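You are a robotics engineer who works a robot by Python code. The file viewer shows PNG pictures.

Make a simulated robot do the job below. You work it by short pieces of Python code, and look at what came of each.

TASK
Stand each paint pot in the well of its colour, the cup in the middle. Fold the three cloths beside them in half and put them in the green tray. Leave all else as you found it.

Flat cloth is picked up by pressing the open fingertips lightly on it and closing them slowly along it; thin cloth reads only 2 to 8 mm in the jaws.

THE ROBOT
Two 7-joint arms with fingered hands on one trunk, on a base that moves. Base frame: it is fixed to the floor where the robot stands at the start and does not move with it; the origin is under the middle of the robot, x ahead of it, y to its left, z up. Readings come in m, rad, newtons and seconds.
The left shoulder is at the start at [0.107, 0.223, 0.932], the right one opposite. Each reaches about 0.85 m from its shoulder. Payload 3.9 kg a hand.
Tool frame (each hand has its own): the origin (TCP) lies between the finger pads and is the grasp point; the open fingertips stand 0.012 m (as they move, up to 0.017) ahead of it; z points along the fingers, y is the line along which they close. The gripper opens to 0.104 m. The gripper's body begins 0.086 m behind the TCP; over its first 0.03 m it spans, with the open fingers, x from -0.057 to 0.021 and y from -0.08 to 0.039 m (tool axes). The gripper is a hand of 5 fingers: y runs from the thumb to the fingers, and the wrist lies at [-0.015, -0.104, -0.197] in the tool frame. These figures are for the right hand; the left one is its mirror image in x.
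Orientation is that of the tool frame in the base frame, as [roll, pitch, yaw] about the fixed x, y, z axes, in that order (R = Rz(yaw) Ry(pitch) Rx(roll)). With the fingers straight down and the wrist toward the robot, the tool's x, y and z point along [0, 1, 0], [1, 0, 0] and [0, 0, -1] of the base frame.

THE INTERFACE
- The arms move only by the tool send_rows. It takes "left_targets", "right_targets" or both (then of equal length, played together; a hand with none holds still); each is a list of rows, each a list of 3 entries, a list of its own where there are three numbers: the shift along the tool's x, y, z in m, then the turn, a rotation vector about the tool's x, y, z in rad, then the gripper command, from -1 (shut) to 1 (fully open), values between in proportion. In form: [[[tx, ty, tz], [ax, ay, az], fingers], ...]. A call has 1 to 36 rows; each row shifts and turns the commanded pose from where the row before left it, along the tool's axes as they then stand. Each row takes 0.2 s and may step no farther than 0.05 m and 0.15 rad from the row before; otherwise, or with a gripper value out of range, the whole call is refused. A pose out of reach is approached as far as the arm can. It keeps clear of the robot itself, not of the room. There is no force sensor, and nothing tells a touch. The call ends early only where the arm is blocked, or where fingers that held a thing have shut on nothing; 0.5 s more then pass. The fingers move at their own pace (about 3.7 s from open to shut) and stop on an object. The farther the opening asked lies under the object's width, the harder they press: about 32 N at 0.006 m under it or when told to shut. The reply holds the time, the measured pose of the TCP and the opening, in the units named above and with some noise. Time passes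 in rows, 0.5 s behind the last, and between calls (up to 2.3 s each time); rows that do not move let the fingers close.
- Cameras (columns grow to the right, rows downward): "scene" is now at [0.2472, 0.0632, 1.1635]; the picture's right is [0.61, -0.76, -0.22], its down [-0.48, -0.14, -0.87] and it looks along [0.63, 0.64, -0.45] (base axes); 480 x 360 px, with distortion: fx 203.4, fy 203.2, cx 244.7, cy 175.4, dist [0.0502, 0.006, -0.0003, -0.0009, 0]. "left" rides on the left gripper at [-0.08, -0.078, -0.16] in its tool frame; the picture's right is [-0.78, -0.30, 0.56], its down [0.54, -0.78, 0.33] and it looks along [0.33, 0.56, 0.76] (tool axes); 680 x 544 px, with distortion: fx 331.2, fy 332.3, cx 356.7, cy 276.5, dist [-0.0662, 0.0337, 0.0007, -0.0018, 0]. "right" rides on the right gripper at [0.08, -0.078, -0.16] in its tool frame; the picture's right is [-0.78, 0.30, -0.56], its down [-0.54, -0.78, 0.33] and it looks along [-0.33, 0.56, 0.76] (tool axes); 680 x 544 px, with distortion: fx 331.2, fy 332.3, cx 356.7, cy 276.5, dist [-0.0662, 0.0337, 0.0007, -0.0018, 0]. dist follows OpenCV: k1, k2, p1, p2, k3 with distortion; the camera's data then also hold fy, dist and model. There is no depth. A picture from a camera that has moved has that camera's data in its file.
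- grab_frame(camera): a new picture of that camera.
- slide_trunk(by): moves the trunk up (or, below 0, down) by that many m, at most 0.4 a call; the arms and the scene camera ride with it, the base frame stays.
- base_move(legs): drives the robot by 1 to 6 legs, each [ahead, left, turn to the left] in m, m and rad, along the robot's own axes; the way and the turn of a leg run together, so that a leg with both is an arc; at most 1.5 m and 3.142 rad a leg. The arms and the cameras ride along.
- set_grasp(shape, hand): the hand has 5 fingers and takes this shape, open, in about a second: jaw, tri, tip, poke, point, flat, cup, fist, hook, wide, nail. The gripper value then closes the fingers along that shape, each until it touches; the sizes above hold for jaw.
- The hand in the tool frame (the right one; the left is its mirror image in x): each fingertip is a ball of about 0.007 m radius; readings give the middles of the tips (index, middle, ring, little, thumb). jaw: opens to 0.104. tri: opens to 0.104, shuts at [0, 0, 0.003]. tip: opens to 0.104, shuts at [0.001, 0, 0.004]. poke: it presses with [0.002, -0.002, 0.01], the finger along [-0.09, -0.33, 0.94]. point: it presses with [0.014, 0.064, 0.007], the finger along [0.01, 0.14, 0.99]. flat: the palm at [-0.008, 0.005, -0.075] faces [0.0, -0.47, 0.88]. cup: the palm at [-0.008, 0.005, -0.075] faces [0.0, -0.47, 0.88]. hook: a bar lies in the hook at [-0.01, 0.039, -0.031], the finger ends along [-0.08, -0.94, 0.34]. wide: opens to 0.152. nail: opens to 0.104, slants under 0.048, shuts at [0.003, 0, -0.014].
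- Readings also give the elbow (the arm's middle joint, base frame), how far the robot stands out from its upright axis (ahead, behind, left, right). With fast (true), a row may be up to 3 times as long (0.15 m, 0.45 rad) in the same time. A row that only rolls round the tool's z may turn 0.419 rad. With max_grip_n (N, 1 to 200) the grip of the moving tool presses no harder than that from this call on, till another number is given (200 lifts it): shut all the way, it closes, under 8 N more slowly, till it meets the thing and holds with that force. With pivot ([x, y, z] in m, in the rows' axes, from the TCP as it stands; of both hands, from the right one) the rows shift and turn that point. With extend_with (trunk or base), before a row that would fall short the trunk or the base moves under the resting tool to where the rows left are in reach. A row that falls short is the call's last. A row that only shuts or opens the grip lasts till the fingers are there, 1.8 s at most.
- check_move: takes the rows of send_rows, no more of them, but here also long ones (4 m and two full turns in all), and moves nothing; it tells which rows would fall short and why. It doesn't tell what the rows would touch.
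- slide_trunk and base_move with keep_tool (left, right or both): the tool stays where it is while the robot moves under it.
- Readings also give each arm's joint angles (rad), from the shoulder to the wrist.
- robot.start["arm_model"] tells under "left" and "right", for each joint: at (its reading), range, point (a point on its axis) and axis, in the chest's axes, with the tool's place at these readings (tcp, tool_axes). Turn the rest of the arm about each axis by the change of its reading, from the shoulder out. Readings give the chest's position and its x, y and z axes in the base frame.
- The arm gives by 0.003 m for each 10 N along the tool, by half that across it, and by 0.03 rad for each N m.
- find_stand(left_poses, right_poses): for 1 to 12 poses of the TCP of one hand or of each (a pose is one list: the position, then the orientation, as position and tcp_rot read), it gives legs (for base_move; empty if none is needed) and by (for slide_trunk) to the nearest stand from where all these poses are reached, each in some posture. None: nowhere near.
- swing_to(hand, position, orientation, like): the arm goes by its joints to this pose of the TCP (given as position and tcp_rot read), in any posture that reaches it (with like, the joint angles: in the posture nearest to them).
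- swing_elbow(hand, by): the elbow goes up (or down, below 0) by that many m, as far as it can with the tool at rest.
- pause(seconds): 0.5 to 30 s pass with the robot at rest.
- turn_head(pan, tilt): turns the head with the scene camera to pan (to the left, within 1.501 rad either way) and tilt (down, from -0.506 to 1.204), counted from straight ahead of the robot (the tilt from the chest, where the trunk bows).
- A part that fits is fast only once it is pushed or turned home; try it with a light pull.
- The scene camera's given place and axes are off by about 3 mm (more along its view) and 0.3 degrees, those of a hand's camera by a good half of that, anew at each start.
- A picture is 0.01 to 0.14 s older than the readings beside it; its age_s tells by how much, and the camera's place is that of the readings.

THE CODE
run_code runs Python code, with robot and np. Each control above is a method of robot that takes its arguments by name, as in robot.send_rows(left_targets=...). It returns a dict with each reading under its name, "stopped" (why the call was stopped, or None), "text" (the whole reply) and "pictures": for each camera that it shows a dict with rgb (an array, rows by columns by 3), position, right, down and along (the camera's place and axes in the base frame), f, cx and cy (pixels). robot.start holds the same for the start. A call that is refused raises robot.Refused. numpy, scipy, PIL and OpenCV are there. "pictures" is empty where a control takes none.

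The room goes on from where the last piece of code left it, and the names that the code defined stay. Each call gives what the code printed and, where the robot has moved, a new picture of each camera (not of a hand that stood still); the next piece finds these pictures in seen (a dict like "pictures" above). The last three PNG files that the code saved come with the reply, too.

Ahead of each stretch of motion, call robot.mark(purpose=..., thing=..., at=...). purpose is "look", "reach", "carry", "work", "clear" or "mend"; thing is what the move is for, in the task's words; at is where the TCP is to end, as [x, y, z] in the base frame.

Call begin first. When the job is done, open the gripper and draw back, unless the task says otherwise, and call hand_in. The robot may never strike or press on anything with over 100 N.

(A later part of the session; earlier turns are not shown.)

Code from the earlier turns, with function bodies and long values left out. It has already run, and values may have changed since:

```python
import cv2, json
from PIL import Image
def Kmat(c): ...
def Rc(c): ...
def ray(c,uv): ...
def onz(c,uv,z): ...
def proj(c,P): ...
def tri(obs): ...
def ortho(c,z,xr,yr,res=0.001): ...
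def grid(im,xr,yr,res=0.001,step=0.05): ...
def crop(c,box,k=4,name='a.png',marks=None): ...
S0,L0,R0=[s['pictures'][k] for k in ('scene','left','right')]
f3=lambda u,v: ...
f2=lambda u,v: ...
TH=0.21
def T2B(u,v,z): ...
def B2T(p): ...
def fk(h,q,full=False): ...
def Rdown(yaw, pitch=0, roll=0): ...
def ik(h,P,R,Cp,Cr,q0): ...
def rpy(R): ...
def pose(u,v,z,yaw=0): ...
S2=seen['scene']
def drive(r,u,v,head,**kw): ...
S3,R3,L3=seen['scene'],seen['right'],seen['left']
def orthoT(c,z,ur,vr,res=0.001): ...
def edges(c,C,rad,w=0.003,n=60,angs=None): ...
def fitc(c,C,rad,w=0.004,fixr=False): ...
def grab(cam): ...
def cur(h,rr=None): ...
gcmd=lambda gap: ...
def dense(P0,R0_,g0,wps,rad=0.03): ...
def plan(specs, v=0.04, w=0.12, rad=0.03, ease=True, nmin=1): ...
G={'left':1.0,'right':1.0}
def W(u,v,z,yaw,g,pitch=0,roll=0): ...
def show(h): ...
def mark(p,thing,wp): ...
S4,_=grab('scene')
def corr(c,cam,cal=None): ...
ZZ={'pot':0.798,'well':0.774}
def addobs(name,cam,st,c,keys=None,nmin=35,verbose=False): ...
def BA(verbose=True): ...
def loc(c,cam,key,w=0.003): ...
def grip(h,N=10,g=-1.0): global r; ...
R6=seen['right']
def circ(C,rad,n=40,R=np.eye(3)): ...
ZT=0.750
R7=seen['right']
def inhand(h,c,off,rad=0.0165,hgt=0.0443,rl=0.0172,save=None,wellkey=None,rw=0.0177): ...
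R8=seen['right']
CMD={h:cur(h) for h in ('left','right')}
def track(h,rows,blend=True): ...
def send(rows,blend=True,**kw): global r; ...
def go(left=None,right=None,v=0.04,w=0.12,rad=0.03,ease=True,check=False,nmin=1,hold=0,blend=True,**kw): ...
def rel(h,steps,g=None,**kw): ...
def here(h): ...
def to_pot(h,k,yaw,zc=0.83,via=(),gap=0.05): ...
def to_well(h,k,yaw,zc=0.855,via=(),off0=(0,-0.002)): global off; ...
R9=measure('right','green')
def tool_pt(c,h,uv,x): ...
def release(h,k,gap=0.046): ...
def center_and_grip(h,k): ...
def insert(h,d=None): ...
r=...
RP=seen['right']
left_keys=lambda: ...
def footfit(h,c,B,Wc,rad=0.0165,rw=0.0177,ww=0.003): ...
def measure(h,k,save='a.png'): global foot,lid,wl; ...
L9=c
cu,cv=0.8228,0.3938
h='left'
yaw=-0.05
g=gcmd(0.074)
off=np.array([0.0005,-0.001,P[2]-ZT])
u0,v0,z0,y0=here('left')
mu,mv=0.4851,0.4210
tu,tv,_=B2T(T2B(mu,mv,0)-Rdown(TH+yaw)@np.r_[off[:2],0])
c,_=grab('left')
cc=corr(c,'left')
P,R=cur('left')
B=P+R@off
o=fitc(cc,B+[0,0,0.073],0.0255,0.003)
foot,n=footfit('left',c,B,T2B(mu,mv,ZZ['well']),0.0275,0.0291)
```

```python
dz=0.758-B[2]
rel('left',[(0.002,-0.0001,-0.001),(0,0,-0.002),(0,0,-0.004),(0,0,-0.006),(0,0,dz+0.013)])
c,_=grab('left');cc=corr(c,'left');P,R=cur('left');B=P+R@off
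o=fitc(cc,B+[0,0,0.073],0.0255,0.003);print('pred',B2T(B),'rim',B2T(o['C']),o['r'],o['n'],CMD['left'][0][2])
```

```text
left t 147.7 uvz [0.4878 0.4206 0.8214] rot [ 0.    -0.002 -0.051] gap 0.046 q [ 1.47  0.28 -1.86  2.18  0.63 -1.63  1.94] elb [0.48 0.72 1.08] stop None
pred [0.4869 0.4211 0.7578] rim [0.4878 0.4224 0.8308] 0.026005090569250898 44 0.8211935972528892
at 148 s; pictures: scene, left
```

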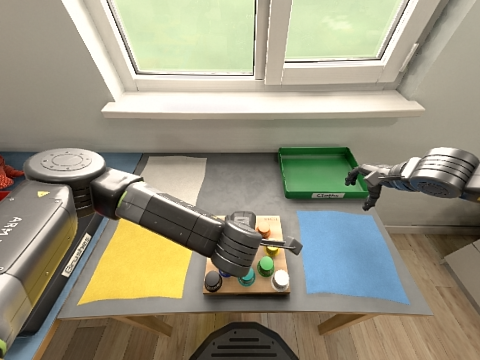

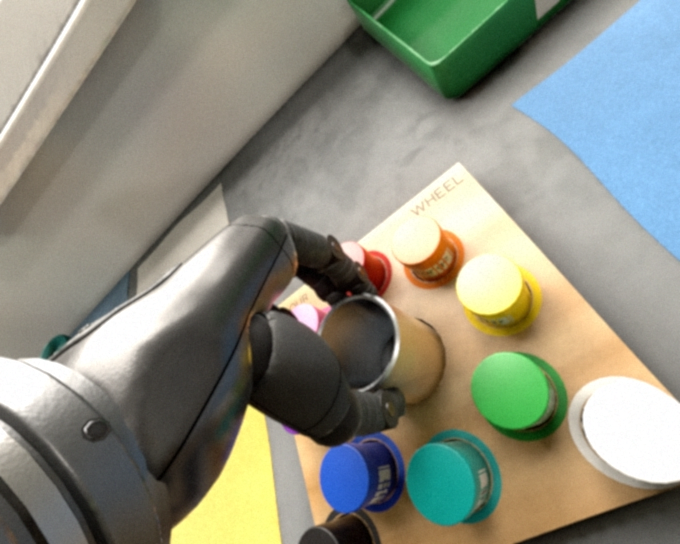

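```python
ur=(0.32,0.96);vr=(-0.06,0.9)
Sc=corr(S4,'scene')
im=orthoT(Sc,0.7515,ur,vr,0.0007)
grid(im,ur,vr,0.0007).save('a.png')
def px2uv(x,y,ur=ur,vr=vr,res=0.0007): return np.stack([ur[1]-np.array(y)*res,vr[1]-np.array(x)*res],-1)
def cloth_poly(c,name,z=0.7515,seed=None,ur=(0.32,0.96),vr=(-0.06,0.9),res=0.001,tol=None):
    im=orthoT(c,z,ur,vr,res);hsv=cv2.cvtColor(im,cv2.COLOR_RGB2HSV).astype(int)
    if name=='yellow': m=(hsv[...,0]>19)&(hsv[...,0]<35)&(hsv[...,1]>70)
    elif name=='blue': m=(hsv[...,0]>90)&(hsv[...,0]<115)&(hsv[...,1]>45)
    else: m=(hsv[...,1]<50)&(hsv[...,2]>tol)
    n,lab=cv2.connectedComponents(cv2.morphologyEx(m.astype('uint8'),cv2.MORPH_OPEN,np.ones((5,5))))
    k=lab[int((ur[1]-seed[0])/res),int((vr[1]-seed[1])/res)]
    yy,xx=np.nonzero(lab==k);Q=px2uv(xx,yy,ur,vr,res)
    return Q
for name,seed in (('yellow',(0.5,0.7)),('blue',(0.5,0.13))):
    Q=cloth_poly(Sc,name,seed=seed)
    print(name,'area',len(Q)*1e-6,'centre',Q.mean(0),[Q[(Q@d).argmax()] for d in ((-1,-1),(-1,1),(1,1),(1,-1))])
    for v_ in np.arange(Q[:,1].min()+0.015,Q[:,1].max(),0.03):
        s_=Q[abs(Q[:,1]-v_)<0.002][:,0];print('   v %.3f u %.3f %.3f mid %.3f'%(v_,s_.min(),s_.max(),(s_.min()+s_.max())/2))
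# tray
Rp=corr(RP,'right');Lt=corr(L9,'left')
print('tray rim FL',B2T(tri([(Sc,(287.5,191)),(Rp,(162,151)),(Lt,(497,87)),(corr(R7,'right'),(337,61))])[0]))
print('tray rim BL',tri([(Sc,(279.5,147.5)),(Rp,(299,55)),(corr(R6,'right'),(466,126)),(corr(R8,'right'),(424,93))]))
ur2=(0.62,0.96);vr2=(-0.06,0.32)
Image.fromarray(np.hstack([np.array(grid(orthoT(cx_,0.794,ur2,vr2,0.0007),ur2,vr2,0.0007,0.02)) for cx_ in (Sc,corr(R7,'right'))])).save('b.png')
```

```text
yellow area 0.064608 centre [0.4971 0.708 ] [array([0.369, 0.584]), array([0.366, 0.834]), array([0.615, 0.838]), array([0.623, 0.592])]
   v 0.592 u 0.368 0.623 mid 0.495
   v 0.622 u 0.371 0.622 mid 0.496
   v 0.652 u 0.373 0.624 mid 0.498
   v 0.682 u 0.372 0.627 mid 0.499
   v 0.712 u 0.371 0.629 mid 0.500
   v 0.742 u 0.371 0.628 mid 0.499
   v 0.772 u 0.371 0.622 mid 0.496
   v 0.802 u 0.368 0.620 mid 0.494
   v 0.832 u 0.364 0.619 mid 0.491
blue area 0.062006 centre [0.4969 0.1299] [array([0.361, 0.02 ]), array([0.379, 0.265]), array([0.624, 0.245]), array([0.608, 0.001])]
   v 0.015 u 0.401 0.610 mid 0.505
   v 0.045 u 0.363 0.613 mid 0.488
   v 0.075 u 0.369 0.618 mid 0.493
   v 0.105 u 0.372 0.624 mid 0.498
   v 0.135 u 0.373 0.626 mid 0.499
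   v 0.165 u 0.376 0.626 mid 0.501
   v 0.195 u 0.379 0.625 mid 0.502
   v 0.225 u 0.380 0.626 mid 0.503
   v 0.255 u 0.377 0.510 mid 0.444
tray rim FL [0.691  0.2778 0.7777]
tray rim BL (array([0.8317, 0.459 , 0.7937]), [0.8, 1.6, 1.2, 1.2])
at 148 s; pictures: a.png, b.png
```

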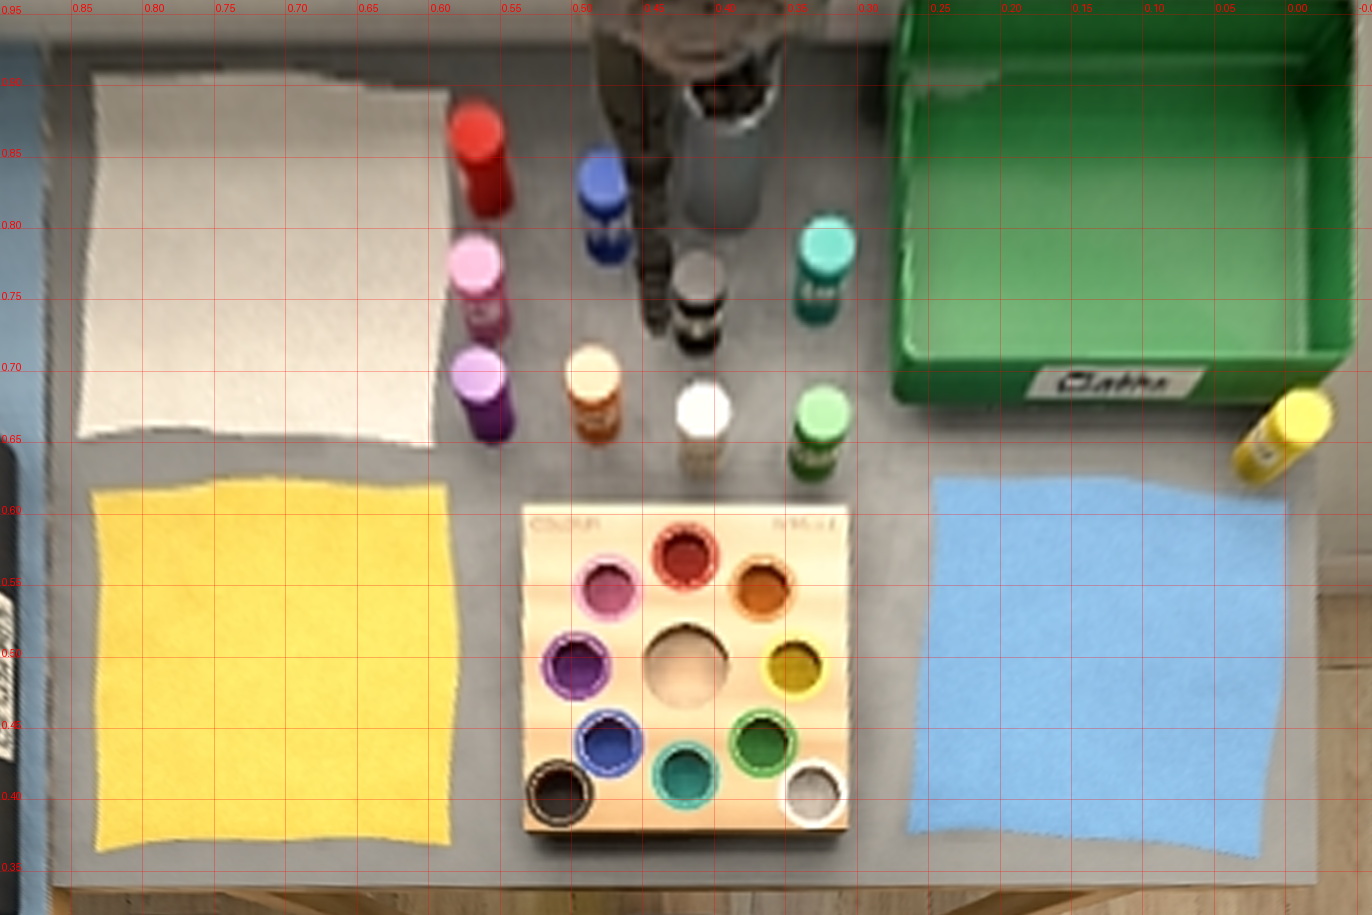

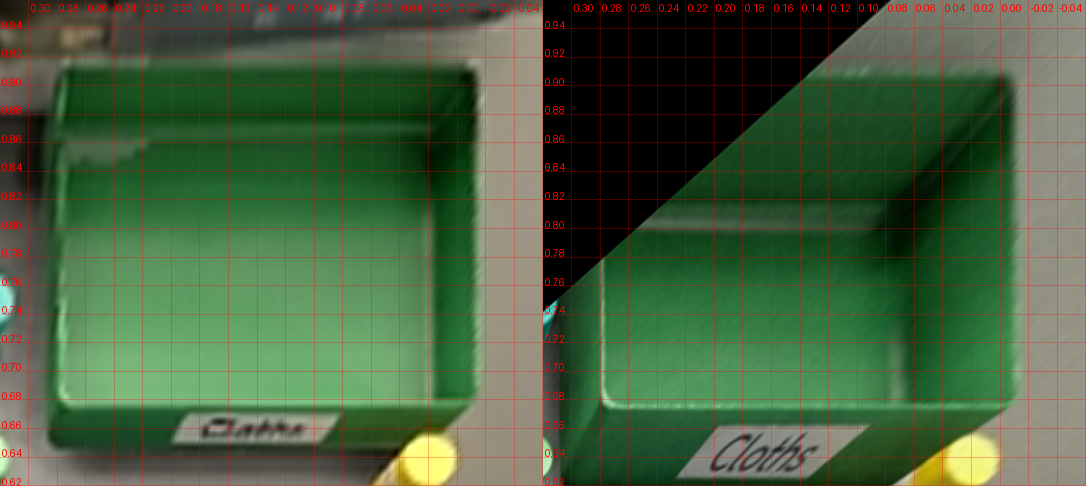

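```python
Pb,e_=tri([(corr(R0,'right'),(135,514)),(corr(S2,'scene'),(255.5,322))]);print(Pb,e_)
ur2=(-0.25,0.5);vr2=(-0.05,0.9)
Image.fromarray(np.vstack([np.array(grid(orthoT(corr(cx_,cam),Pb[2],(0.0,0.5),vr2,0.0012),(0.0,0.5),vr2,0.0012,0.05)) for cx_,cam in ((S4,'scene'),(R7,'right'),(R9,'right'))])).save('a.png')
def pair(u,v,z,g,half=0.09,roll=0.2,yaw=0.1,pitch=0,ang=0):
    # left and right waypoints for a two-handed hold; ang turns the pair about z
    du,dv=-np.sin(ang)*half,np.cos(ang)*half
    return W(u+du,v+dv,z,ang-yaw,g,pitch,-roll*RS),W(u-du,v-dv,z,ang+yaw,g,pitch,roll*RS)
RS=1
l_,r_=pair(0.5,0.7,0.76,0)
print('right cam',B2T(r_[0]+r_[1]@[0.08,-0.078,-0.16]),'left cam',B2T(l_[0]+l_[1]@[-0.08,-0.078,-0.16]))
```

```text
[ 0.2696 -0.0553  0.1251] [1.3, 0.5]
right cam [0.4177 0.6486 0.9327] left cam [0.4177 0.7514 0.9327]
at 148 s; pictures: a.png
```

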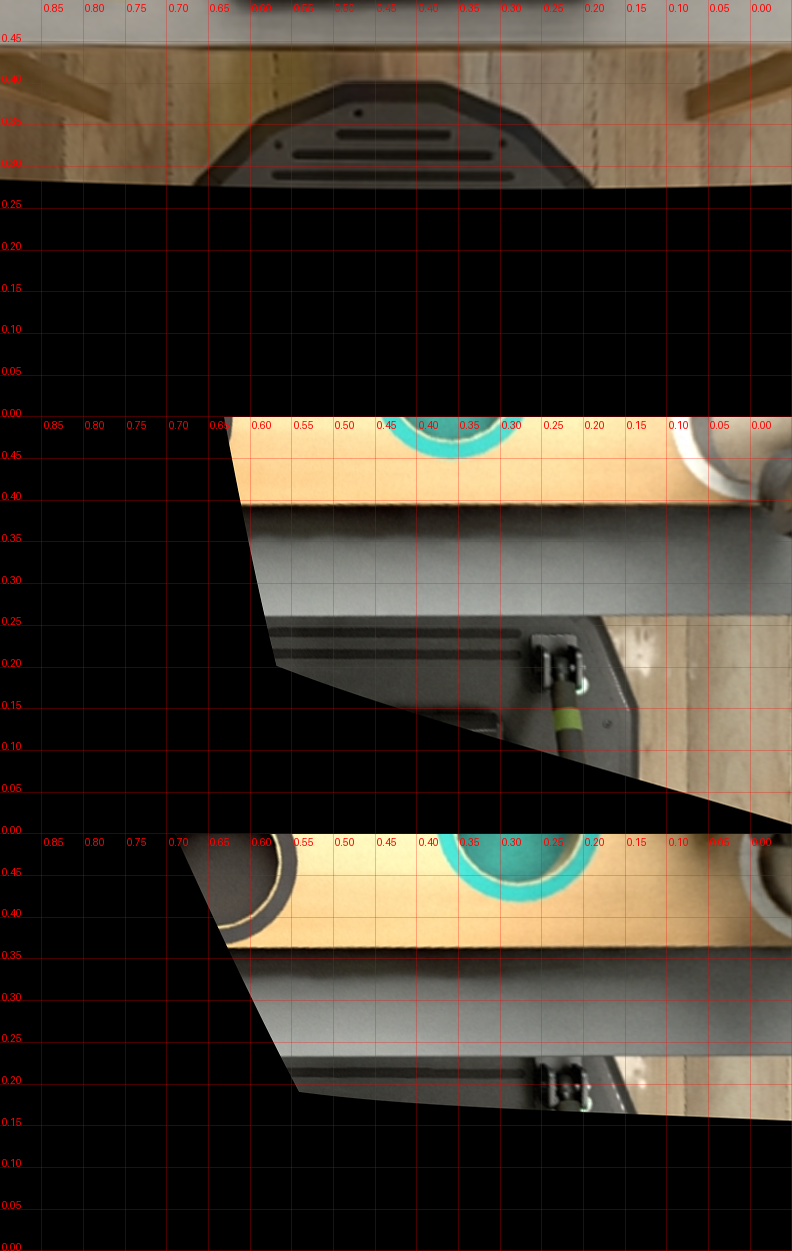

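```python
g=gcmd(0.045)
ul,vl,zl,yl=here('left')
for (cu_,cv_,ang) in ((0.4955,0.709,0.015),(0.7785,0.715,-0.045)):
  for roll,yaw_ in ((0.2,0.1),(0.15,0.25),(0.25,0.0)):
    a,b=pair(cu_,cv_,0.84,g,roll=roll,yaw=yaw_,ang=ang);a2,b2=pair(cu_,cv_,0.758,g,roll=roll,yaw=yaw_,ang=ang);a3,b3=pair(cu_,cv_,0.92,g,roll=roll,yaw=yaw_,ang=ang)
    print(cu_,roll,yaw_)
    go(left=[W(ul,vl,0.875,yl,g),W(0.5,0.7,0.875,0,g),a,a2,a3],right=[W(0.6,0.13,0.89,0.1,g),W(0.56,0.42,0.885,0.1,g),b,b2,b3],check=True,v=0.049)
print(robot.find_stand(left_poses=[[float(x) for x in list(w_[0])+rpy(w_[1])] for w_ in (a2,a3)],right_poses=[[float(x) for x in list(w_[0])+rpy(w_[1])] for w_ in (b2,b3)])['text'])
```

```text
0.4955 0.2 0.1
18 every row is in reach
left 
0.4955 0.15 0.25
18 every row is in reach
left 
0.4955 0.25 0.0
18 every row is in reach
left 
0.7785 0.2 0.1
19 right hand would fall short: row 14, 15 (row 14: joint 2 at its end (1 is at the shoulder); short by 0.013 m and 0.0 rad; the last pose is in reach with the trunk moved by -0.05 m; with extend_with the robot looks for a place from which the rows are in reach)
left 
0.7785 0.15 0.25
19 right hand would fall short: row 14, 15 (row 14: joint 2 at its end (1 is at the shoulder); short by 0.015 m and 0.0 rad; the last pose is in reach with the trunk moved by -0.05 m; with extend_with the robot looks for a place from which the rows are in reach)
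left 
0.7785 0.25 0.0
19 right hand would fall short: row 14, 15 (row 14: joint 2 at its end (1 is at the shoulder); short by 0.01 m and 0.0 rad; another posture of the arm reaches the last pose; with extend_with the robot looks for a place from which the rows are in reach)
left 
legs: [[0.075, 0.075, 0.0]]
by: -0.1
at 148 s; pictures: scene
```

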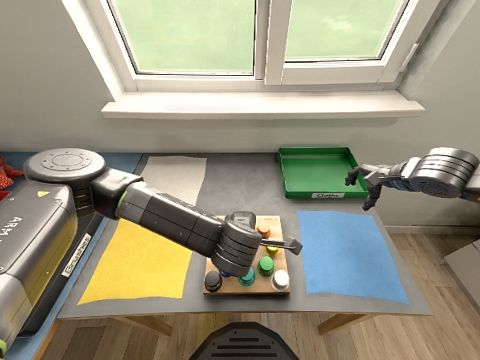

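```python
cu_,cv_,ang=0.4965,0.709,0.015
for half,roll,yaw_ in ((0.085,0.15,0.15),(0.085,0.12,0.15),(0.085,0.15,0.05),(0.085,0.1,0.1)):
    a,b=pair(cu_,cv_,0.84,g,half,roll,yaw_,ang=ang);a2,b2=pair(cu_,cv_,0.758,g,half,roll,yaw_,ang=ang)
    print(half,roll,yaw_,np.linalg.norm(b[0]+b[1]@[0.08,-0.078,-0.16]-a[0]-a[1]@[-0.08,-0.078,-0.16]))
    go(left=[W(ul,vl,0.875,yl,g),W(0.5,0.7,0.875,0,g),a,a2],right=[W(0.6,0.13,0.89,0.1,g),W(0.56,0.42,0.885,0.1,g),b,b2],check=True,v=0.049)
mark('clear','cup',CMD['left'][0]+[0,0,0.05])
send({'left_targets':[[[0,0,0],[0,0,0],gcmd(0.068)]]},False)
HALF,ROLL,YAW=0.085,0.17,0.15
g=gcmd(0.045);gl=G['left']
a,b=pair(cu_,cv_,0.86,g,HALF,ROLL,YAW,ang=ang);a2,b2=pair(cu_,cv_,0.785,g,HALF,ROLL,YAW,ang=ang)
mark('reach','yellow cloth',T2B(cu_,cv_,0.76))
go(left=[W(ul,vl,0.875,yl,gl),W(0.49,0.68,0.875,-0.1,g),a,a2],right=[W(0.6,0.12,0.885,0.1,g),W(0.55,0.42,0.885,0.1,g),b,b2],v=0.04,rad=0.025)
print(r['left_fingertips'],r['right_fingertips'])
```

```text
0.085 0.15 0.15 0.08416866260164707
15 every row is in reach
left 
0.085 0.12 0.15 0.07412442409450469
15 every row is in reach
left 
0.085 0.15 0.05 0.06755153054738651
15 every row is in reach
left 
0.085 0.1 0.1 0.05895577969681549
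15 every row is in reach
left 
left t 149.3 uvz [0.488  0.4206 0.8214] rot [ 0.    -0.002 -0.051] gap 0.067 q [ 1.47  0.28 -1.86  2.18  0.63 -1.63  1.94] elb [0.48 0.72 1.08] stop None
left t 154.2 uvz [0.4951 0.7939 0.7837] rot [-0.167 -0.037 -0.132] gap 0.045 q [ 1.52  1.61 -2.04  2.1   0.92 -0.44  0.75] elb [0.17 0.98 1.13] stop None
right t 154.2 uvz [0.498  0.6235 0.7849] rot [0.167 0.035 0.17 ] gap 0.0442 q [ 1.2  -0.1  -1.7   1.66 -2.68  1.44 -1.4 ] elb [0.45 0.26 1.  ] stop None
[[-0.0092, 0.0284, 0.0038], [0.0096, 0.0299, 0.0035], [0.0256, -0.0065, -0.055], [0.0379, -0.0081, -0.0623], [0.0003, -0.0296, 0.0023]] [[0.0087, 0.0295, 0.0036], [-0.0094, 0.0302, 0.004], [-0.0257, -0.0071, -0.0554], [-0.0367, -0.0083, -0.0623], [0.0003, -0.0295, 0.0028]]
at 154 s; pictures: scene, right, left
```

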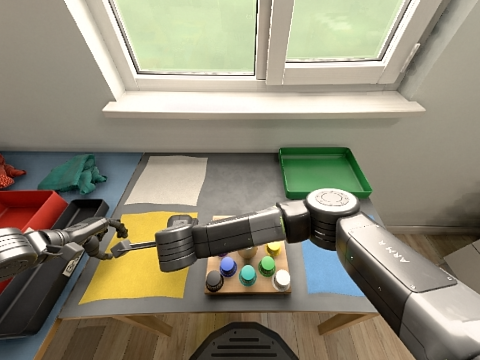

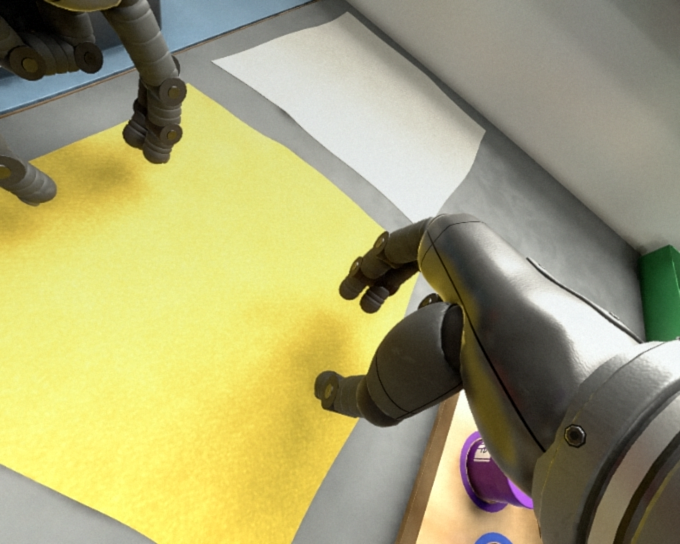

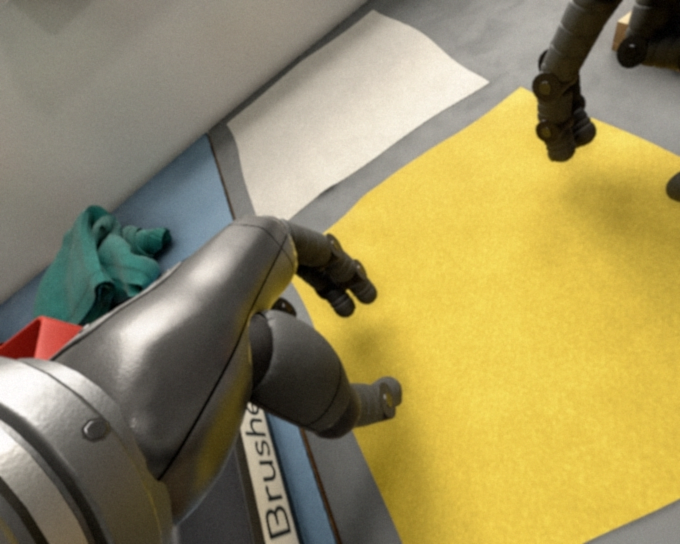

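```python
Ra,La=corr(seen['right'],'right'),corr(seen['left'],'left')
print(B2T(tri([(Ra,(348,12)),(La,(227,124))])[0]),B2T(tri([(Ra,(485,130)),(La,(373,10))])[0]))
def tipsT(h):
    P,R=cur(h);return B2T(P+np.array(r[h+'_fingertips'])[[0,1,4]]@R.T)
def tips():
    for h in ('left','right'): print(h,'cmd',B2T(CMD[h][0]),'tips',tipsT(h).ravel())
a,b=pair(cu_,cv_,0.7595,g,HALF,ROLL,YAW,ang=ang)
go(left=[a],right=[b],v=0.007,blend=False);tips()
```

```text
[0.9074 0.8359 0.7487] [0.8878 0.5909 0.7541]
left t 156.0 uvz [0.4965 0.7938 0.7627] rot [-0.165 -0.046 -0.134] gap 0.0452 q [ 1.47  1.56 -2.07  2.05  0.77 -0.37  0.89] elb [0.18 0.98 1.13] stop None
right t 156.0 uvz [0.4981 0.6241 0.7629] rot [0.169 0.025 0.17 ] gap 0.0445 q [ 1.11 -0.1  -1.69  1.62 -2.76  1.42 -1.44] elb [0.44 0.26 0.97] stop None
left cmd [0.4952 0.794  0.7595] tips [0.5233 0.7803 0.7608 0.5266 0.7978 0.7587 0.4672 0.7978 0.7601]
right cmd [0.4978 0.624  0.7595] tips [0.5257 0.638  0.7611 0.5277 0.6222 0.7591 0.469  0.6199 0.7599]
at 156 s; pictures: scene, right, left
```

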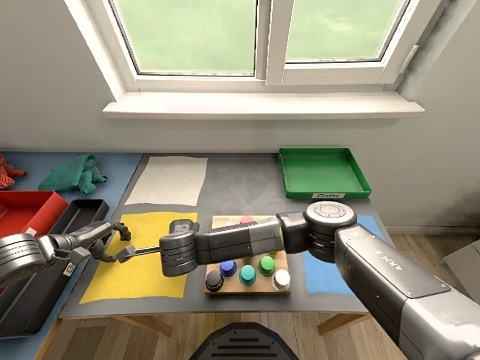

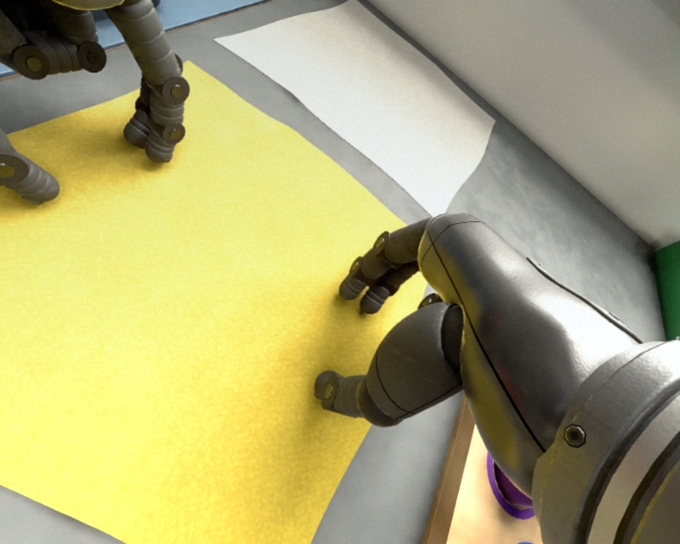

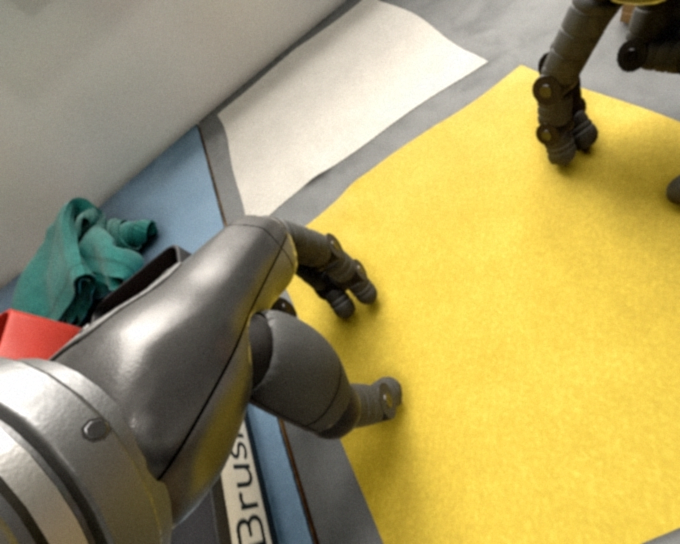

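```python
def pinch(n=10,N=15):
    gs=np.linspace(G['left'],-1,n+1)[1:]
    rows=[[[0,0,0],[0,0,0],float(x)] for x in gs]+[[[0,0,0],[0,0,0],-1.0]]*2
    send({'left_targets':rows,'right_targets':rows},False,max_grip_n=N);tips()
mark('work','yellow cloth',T2B(cu_,cv_,0.76))
pinch()
```

```text
resync [0.0014 0.     0.0038]
left t 158.3 uvz [0.4966 0.7937 0.7633] rot [-0.162 -0.05  -0.134] gap 0.0315 q [ 1.47  1.57 -2.07  2.06  0.76 -0.37  0.9 ] elb [0.18 0.98 1.12] stop stopped in row 3 (left hand): the held thing left the tool; the commanded pose is now the measured one
resync [ 0.0002 -0.0003  0.0043]
right t 158.3 uvz [0.498  0.6237 0.7638] rot [0.167 0.021 0.17 ] gap 0.0307 q [ 1.11 -0.1  -1.69  1.62 -2.77  1.42 -1.44] elb [0.44 0.26 0.97] stop stopped in row 3 (left hand): the held thing left the tool; the commanded pose is now the measured one
left cmd [0.4966 0.7937 0.7633] tips [0.5177 0.7822 0.7623 0.5181 0.7986 0.7581 0.4716 0.7963 0.76  ]
right cmd [0.498  0.6237 0.7638] tips [0.519  0.6363 0.762  0.5209 0.619  0.7589 0.4742 0.6207 0.7607]
at 158 s; pictures: scene, right, left
```

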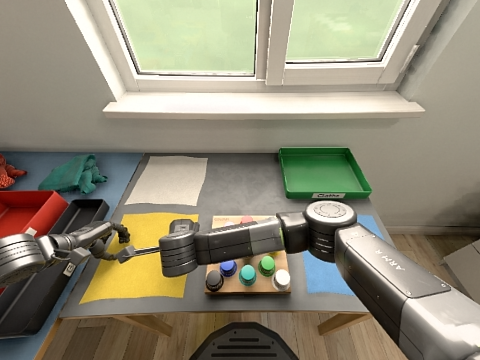

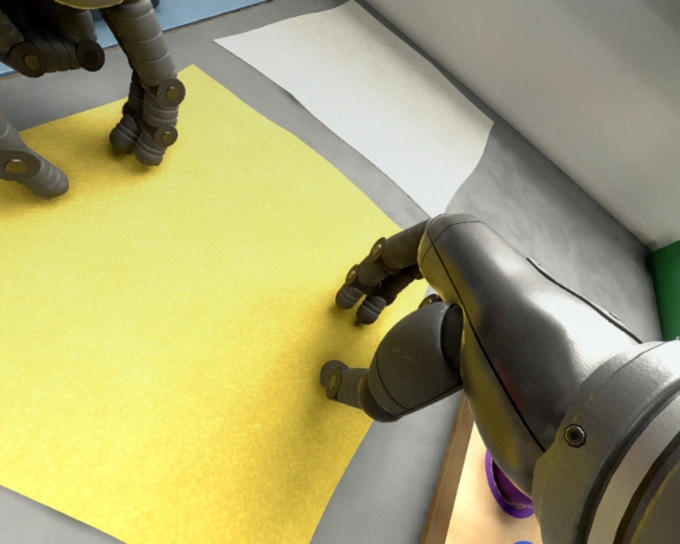

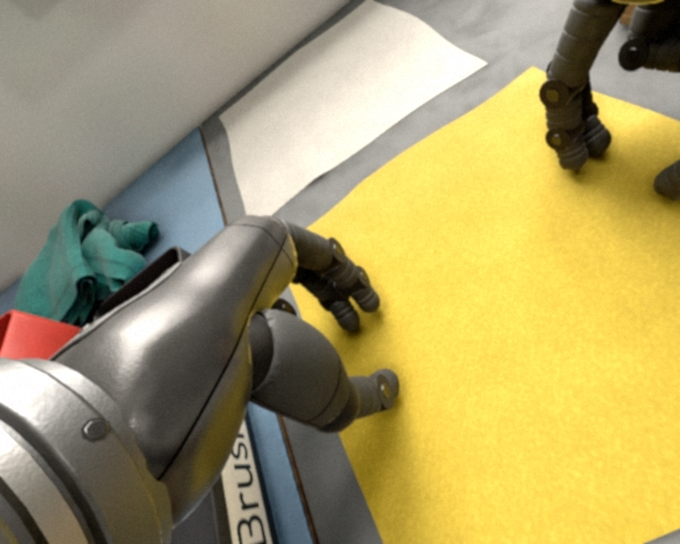

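```python
Rb,Lb=corr(seen['right'],'right'),corr(seen['left'],'left')
def edgesU(c,name,seed,vs,z=0.7515,tol=None):
    Q=cloth_poly(c,name,z,seed,res=0.001,tol=tol);out=[]
    for v_ in vs:
        s_=Q[abs(Q[:,1]-v_)<0.002][:,0];out.append((round(s_.min(),4),round(s_.max(),4)) if len(s_) else None)
    return np.array(out).ravel()
vs=(0.66,0.7,0.74,0.78)
for n,cx_ in (('Ra',Ra),('Rb',Rb),('La',La),('Lb',Lb),('S4',Sc),('Sb',corr(seen['scene'],'scene'))): print(n,edgesU(cx_,'yellow',(0.58,0.72),vs))
ur2=(0.33,0.67);vr2=(0.55,0.87)
Image.fromarray(np.vstack([np.hstack([np.array(grid(orthoT(cx_,0.7515,ur2,vr2,0.0006),ur2,vr2,0.0006,0.02)) for cx_ in pr]) for pr in ((La,Ra),(Lb,Rb))])).save('a.png')
```

```text
Ra [0.375 0.621 0.373 0.624 0.39  0.625 0.423 0.617]
Rb [0.375 0.615 0.373 0.62  0.399 0.621 0.432 0.615]
La [0.42  0.621 0.383 0.625 0.373 0.625 0.382 0.618]
Lb [0.43  0.616 0.393 0.62  0.373 0.621 0.389 0.616]
S4 [0.373 0.625 0.371 0.628 0.371 0.628 0.371 0.621]
Sb [0.372 0.62  0.37  0.625 0.371 0.624 0.371 0.62 ]
at 158 s; pictures: a.png
```

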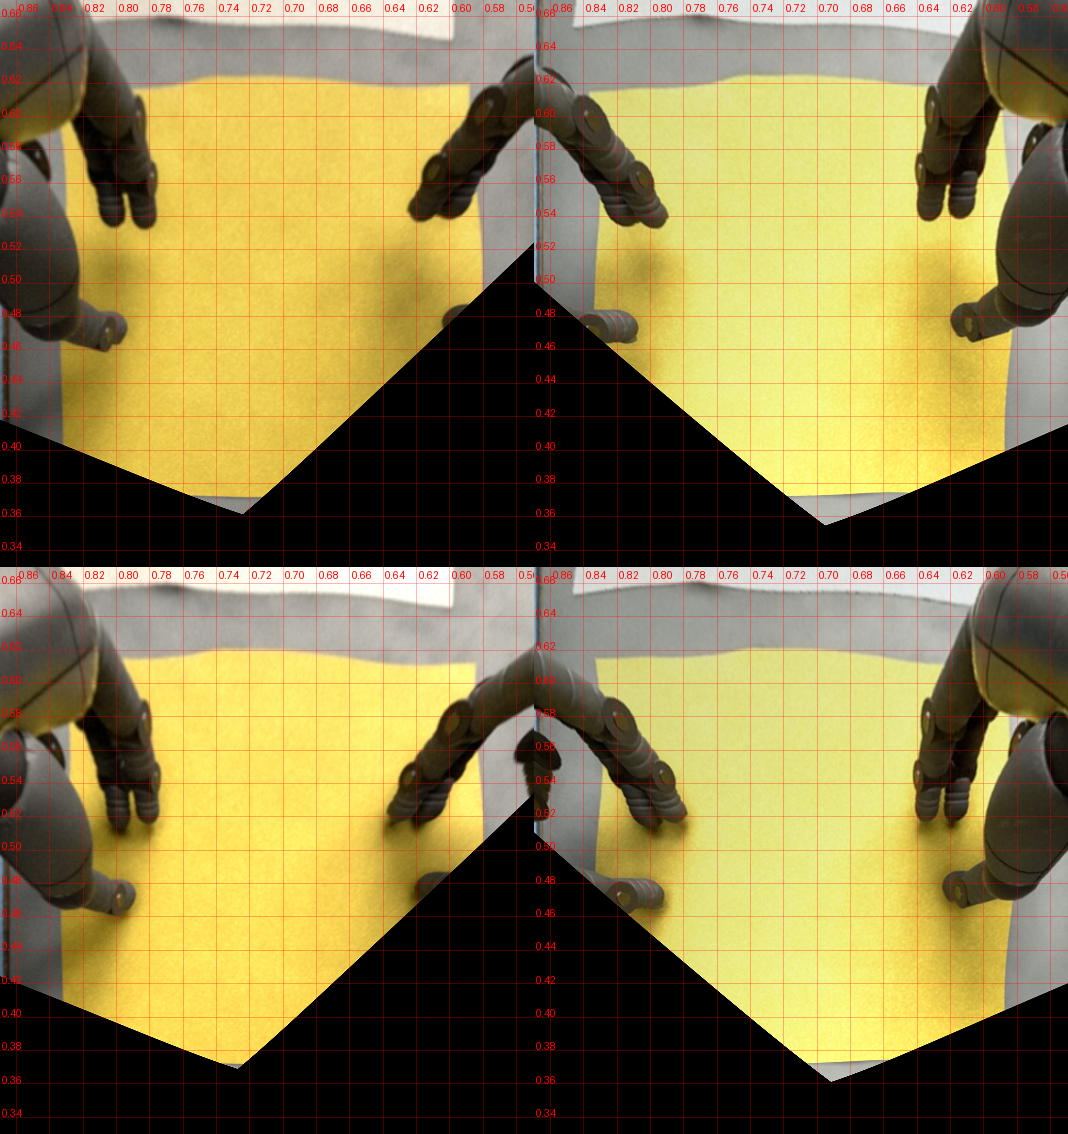

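```python
print(r['left_fingertips'],r['right_fingertips'])
G['left']=G['right']=gcmd(0.0315)
ROLL=0.13
a,b=pair(cu_,cv_,0.7595,G['left'],HALF,ROLL,YAW,pitch=0.045,ang=ang)
mark('work','yellow cloth',T2B(cu_,cv_,0.76))
go(left=[a],right=[b],v=0.004,blend=False,nmin=2);tips()
rows=[[[0,0,0],[0,0,0],-1.0]]
send({'left_targets':rows,'right_targets':rows},False,max_grip_n=7.5);tips()
print(r['left_fingertips'],r['right_fingertips'])
```

```text
[[-0.0082, 0.0225, 0.0028], [0.0086, 0.0206, 0.0041], [0.0251, -0.0067, -0.0563], [0.0358, -0.0081, -0.0622], [-0.0004, -0.0251, 0.003]] [[0.0085, 0.0228, 0.0036], [-0.0092, 0.0218, 0.0037], [-0.0257, -0.0071, -0.0554], [-0.0358, -0.009, -0.0622], [0.0005, -0.024, 0.0029]]
left t 159.4 uvz [0.4948 0.7935 0.763 ] rot [-0.116 -0.068 -0.135] gap 0.0345 q [ 1.46  1.57 -2.07  2.09  0.57 -0.39  1.04] elb [0.18 0.98 1.12] stop None
right t 159.4 uvz [0.497  0.6243 0.7632] rot [ 0.14  -0.014  0.169] gap 0.031 q [ 1.12 -0.12 -1.71  1.61 -2.79  1.45 -1.43] elb [0.44 0.26 0.98] stop None
left cmd [0.4952 0.794  0.7595] tips [0.516  0.782  0.7622 0.5219 0.7982 0.7586 0.4711 0.7976 0.759 ]
right cmd [0.4978 0.624  0.7595] tips [0.518  0.6369 0.7618 0.5209 0.6198 0.7594 0.4746 0.6199 0.7591]
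left t 164.9 uvz [0.4948 0.793  0.7639] rot [-0.117 -0.059 -0.137] gap 0.0283 q [ 1.46  1.57 -2.07  2.09  0.61 -0.4   1.01] elb [0.18 0.98 1.13] stop None
right t 164.9 uvz [0.4995 0.6247 0.7622] rot [ 0.141 -0.018  0.169] gap 0.0 q [ 1.12 -0.12 -1.71  1.61 -2.79  1.44 -1.43] elb [0.44 0.26 0.98] stop None
left cmd [0.4952 0.794  0.7595] tips [0.5159 0.7815 0.7629 0.5178 0.7977 0.7598 0.4706 0.7958 0.7593]
right cmd [0.4978 0.624  0.7595] tips [0.4947 0.6311 0.7609 0.5011 0.6162 0.7584 0.4883 0.6227 0.7599]
[[-0.0082, 0.0225, 0.0028], [0.0084, 0.022, 0.0038], [0.0251, -0.0067, -0.0563], [0.0358, -0.0081, -0.0622], [-0.0001, -0.0245, 0.0038]] [[0.0069, -0.0037, 0.0021], [-0.0091, 0.0, 0.0026], [-0.0251, -0.005, -0.0653], [-0.0376, -0.0057, -0.0696], [-0.0003, -0.0115, 0.0017]]
at 165 s; pictures: scene, right
```

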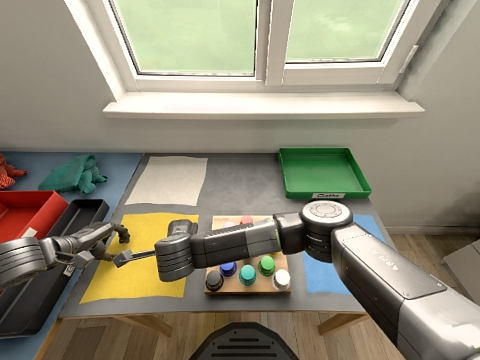

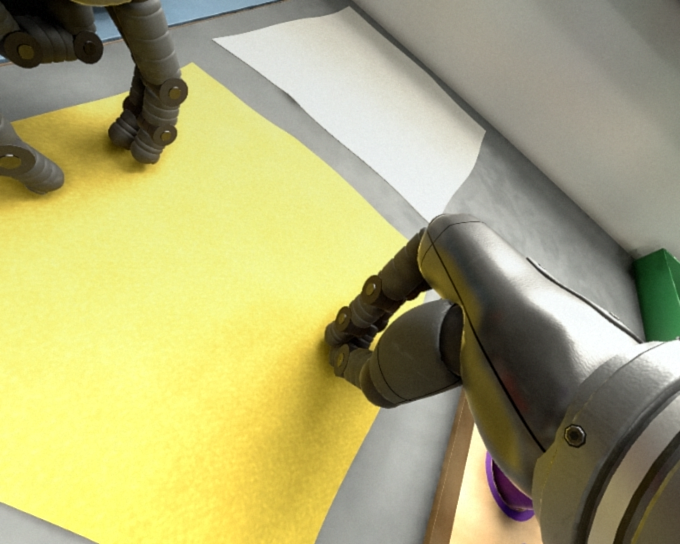

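```python
Rc_,_=grab('right');Lc_,_=grab('left');Sc_,_=grab('scene')
Rc2,Lc2=corr(Rc_,'right'),corr(Lc_,'left')
for n,cx_ in (('Rb',Rb),('Rc',Rc2),('Lb',Lb),('Lc',Lc2),('S',corr(Sc_,'scene'))): print(n,edgesU(cx_,'yellow',(0.58,0.72),vs))
Image.fromarray(Lc_['rgb']).resize((1360,1088),Image.BICUBIC).save('a.png')
crop(Rc_,(260,260,440,440),5,'b.png')
ur2=(0.33,0.67);vr2=(0.55,0.87)
Image.fromarray(np.hstack([np.array(grid(orthoT(cx_,0.7515,ur2,vr2,0.0006),ur2,vr2,0.0006,0.02)) for cx_ in (Lc2,Rc2)])).save('c.png')
```

```text
Rb [0.375 0.615 0.373 0.62  0.399 0.621 0.432 0.615]
Rc [0.377 0.615 0.374 0.619 0.404 0.621 0.437 0.615]
Lb [0.43  0.616 0.393 0.62  0.373 0.621 0.389 0.616]
Lc [0.431 0.615 0.394 0.62  0.373 0.621 0.387 0.615]
S [0.372 0.62  0.37  0.624 0.371 0.624 0.371 0.62 ]
at 169 s; pictures: a.png, b.png, c.png
```

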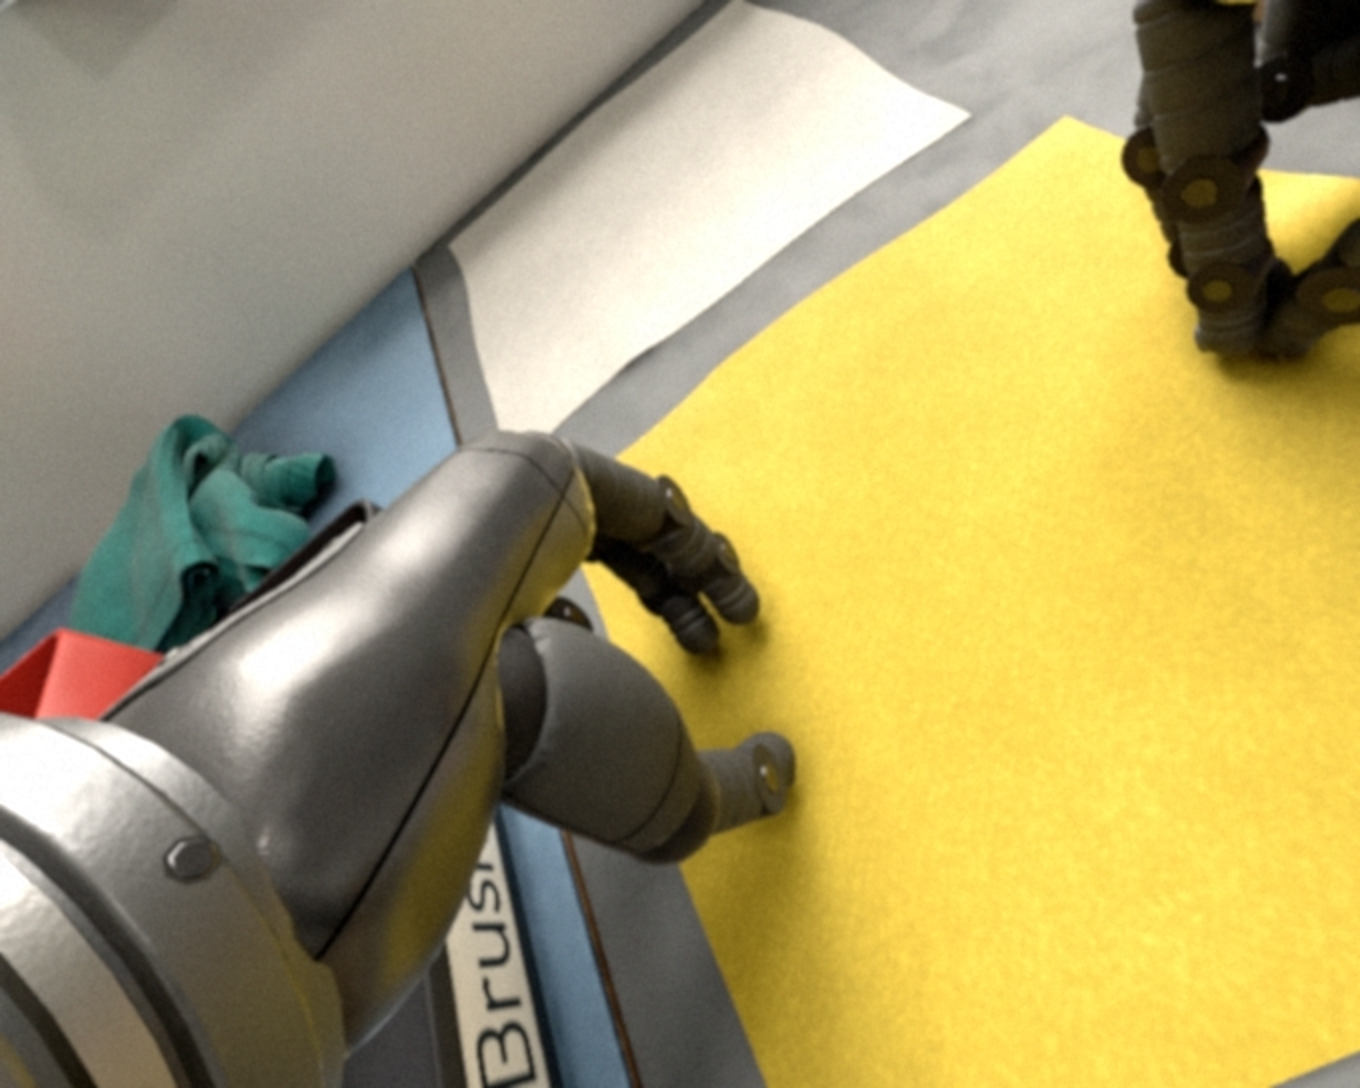

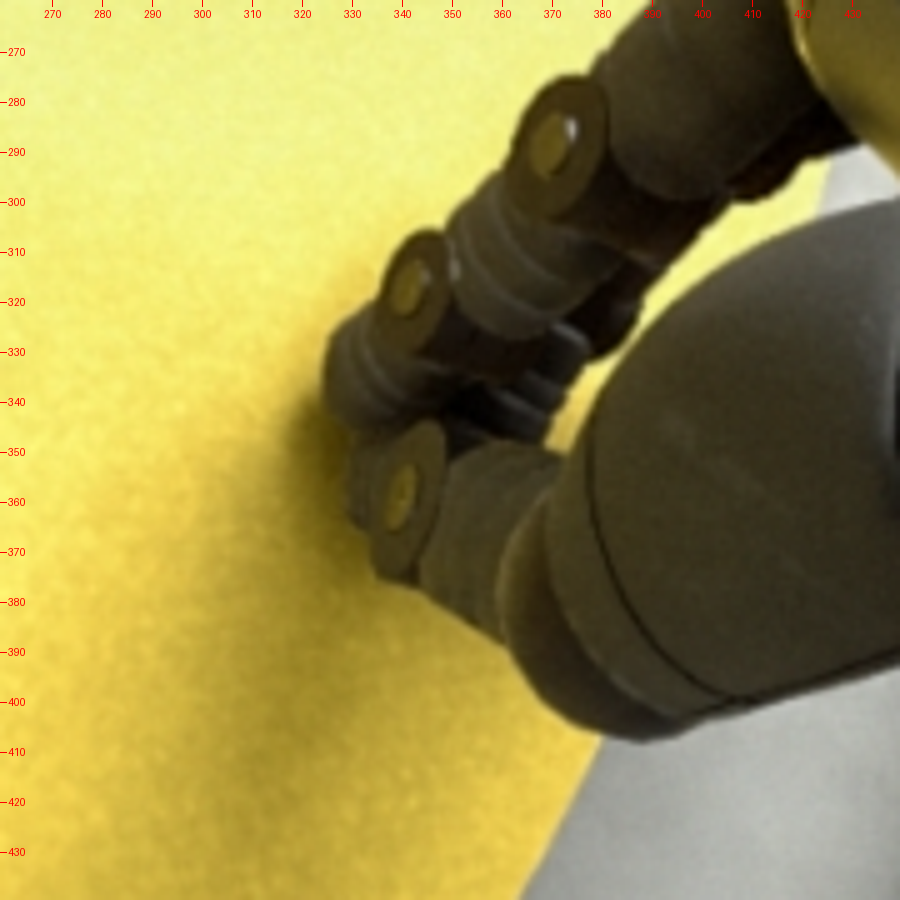

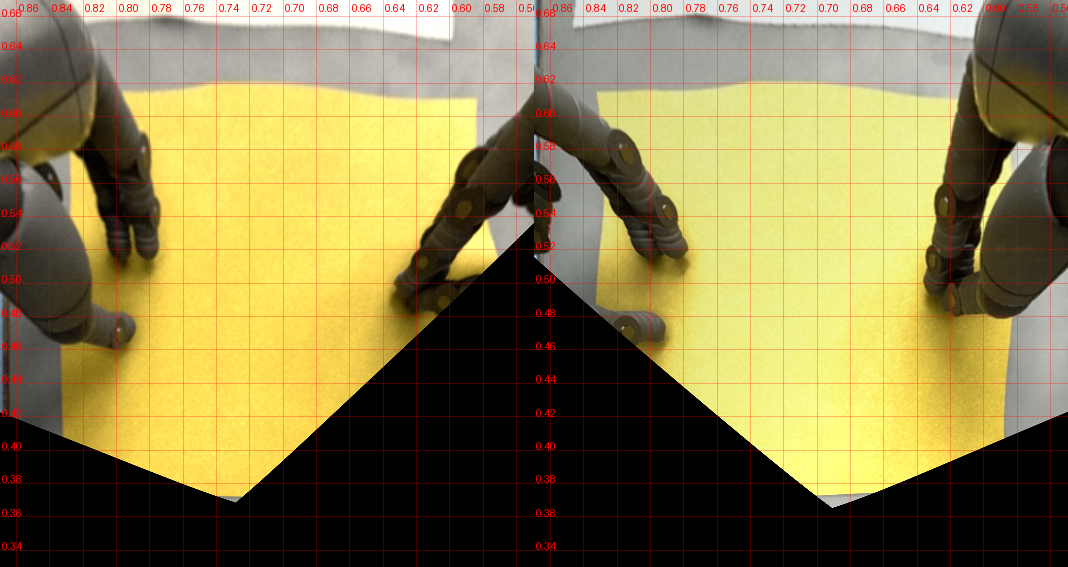

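```python
crop(Lc_,(500,40,680,200),7,'a.png')
crop(Rc_,(180,0,500,240),4,'b.png')
# sub-pixel outline of the yellow far edge and the white near edge
import matplotlib
ur3=(0.60,0.67);vr3=(0.57,0.86)
ims=[cv2.resize(orthoT(cx_,0.7515,ur3,vr3,0.0002),None,fx=1,fy=1.3) for cx_ in (La,Ra,corr(L3,'left'))]
Image.fromarray(np.vstack(ims)).save('c.png')
```

```text
Traceback (most recent call last):
  File "code59", line 5, in <module>
    import matplotlib
ModuleNotFoundError: No module named 'matplotlib'
at 169 s; pictures: a.png, b.png
```

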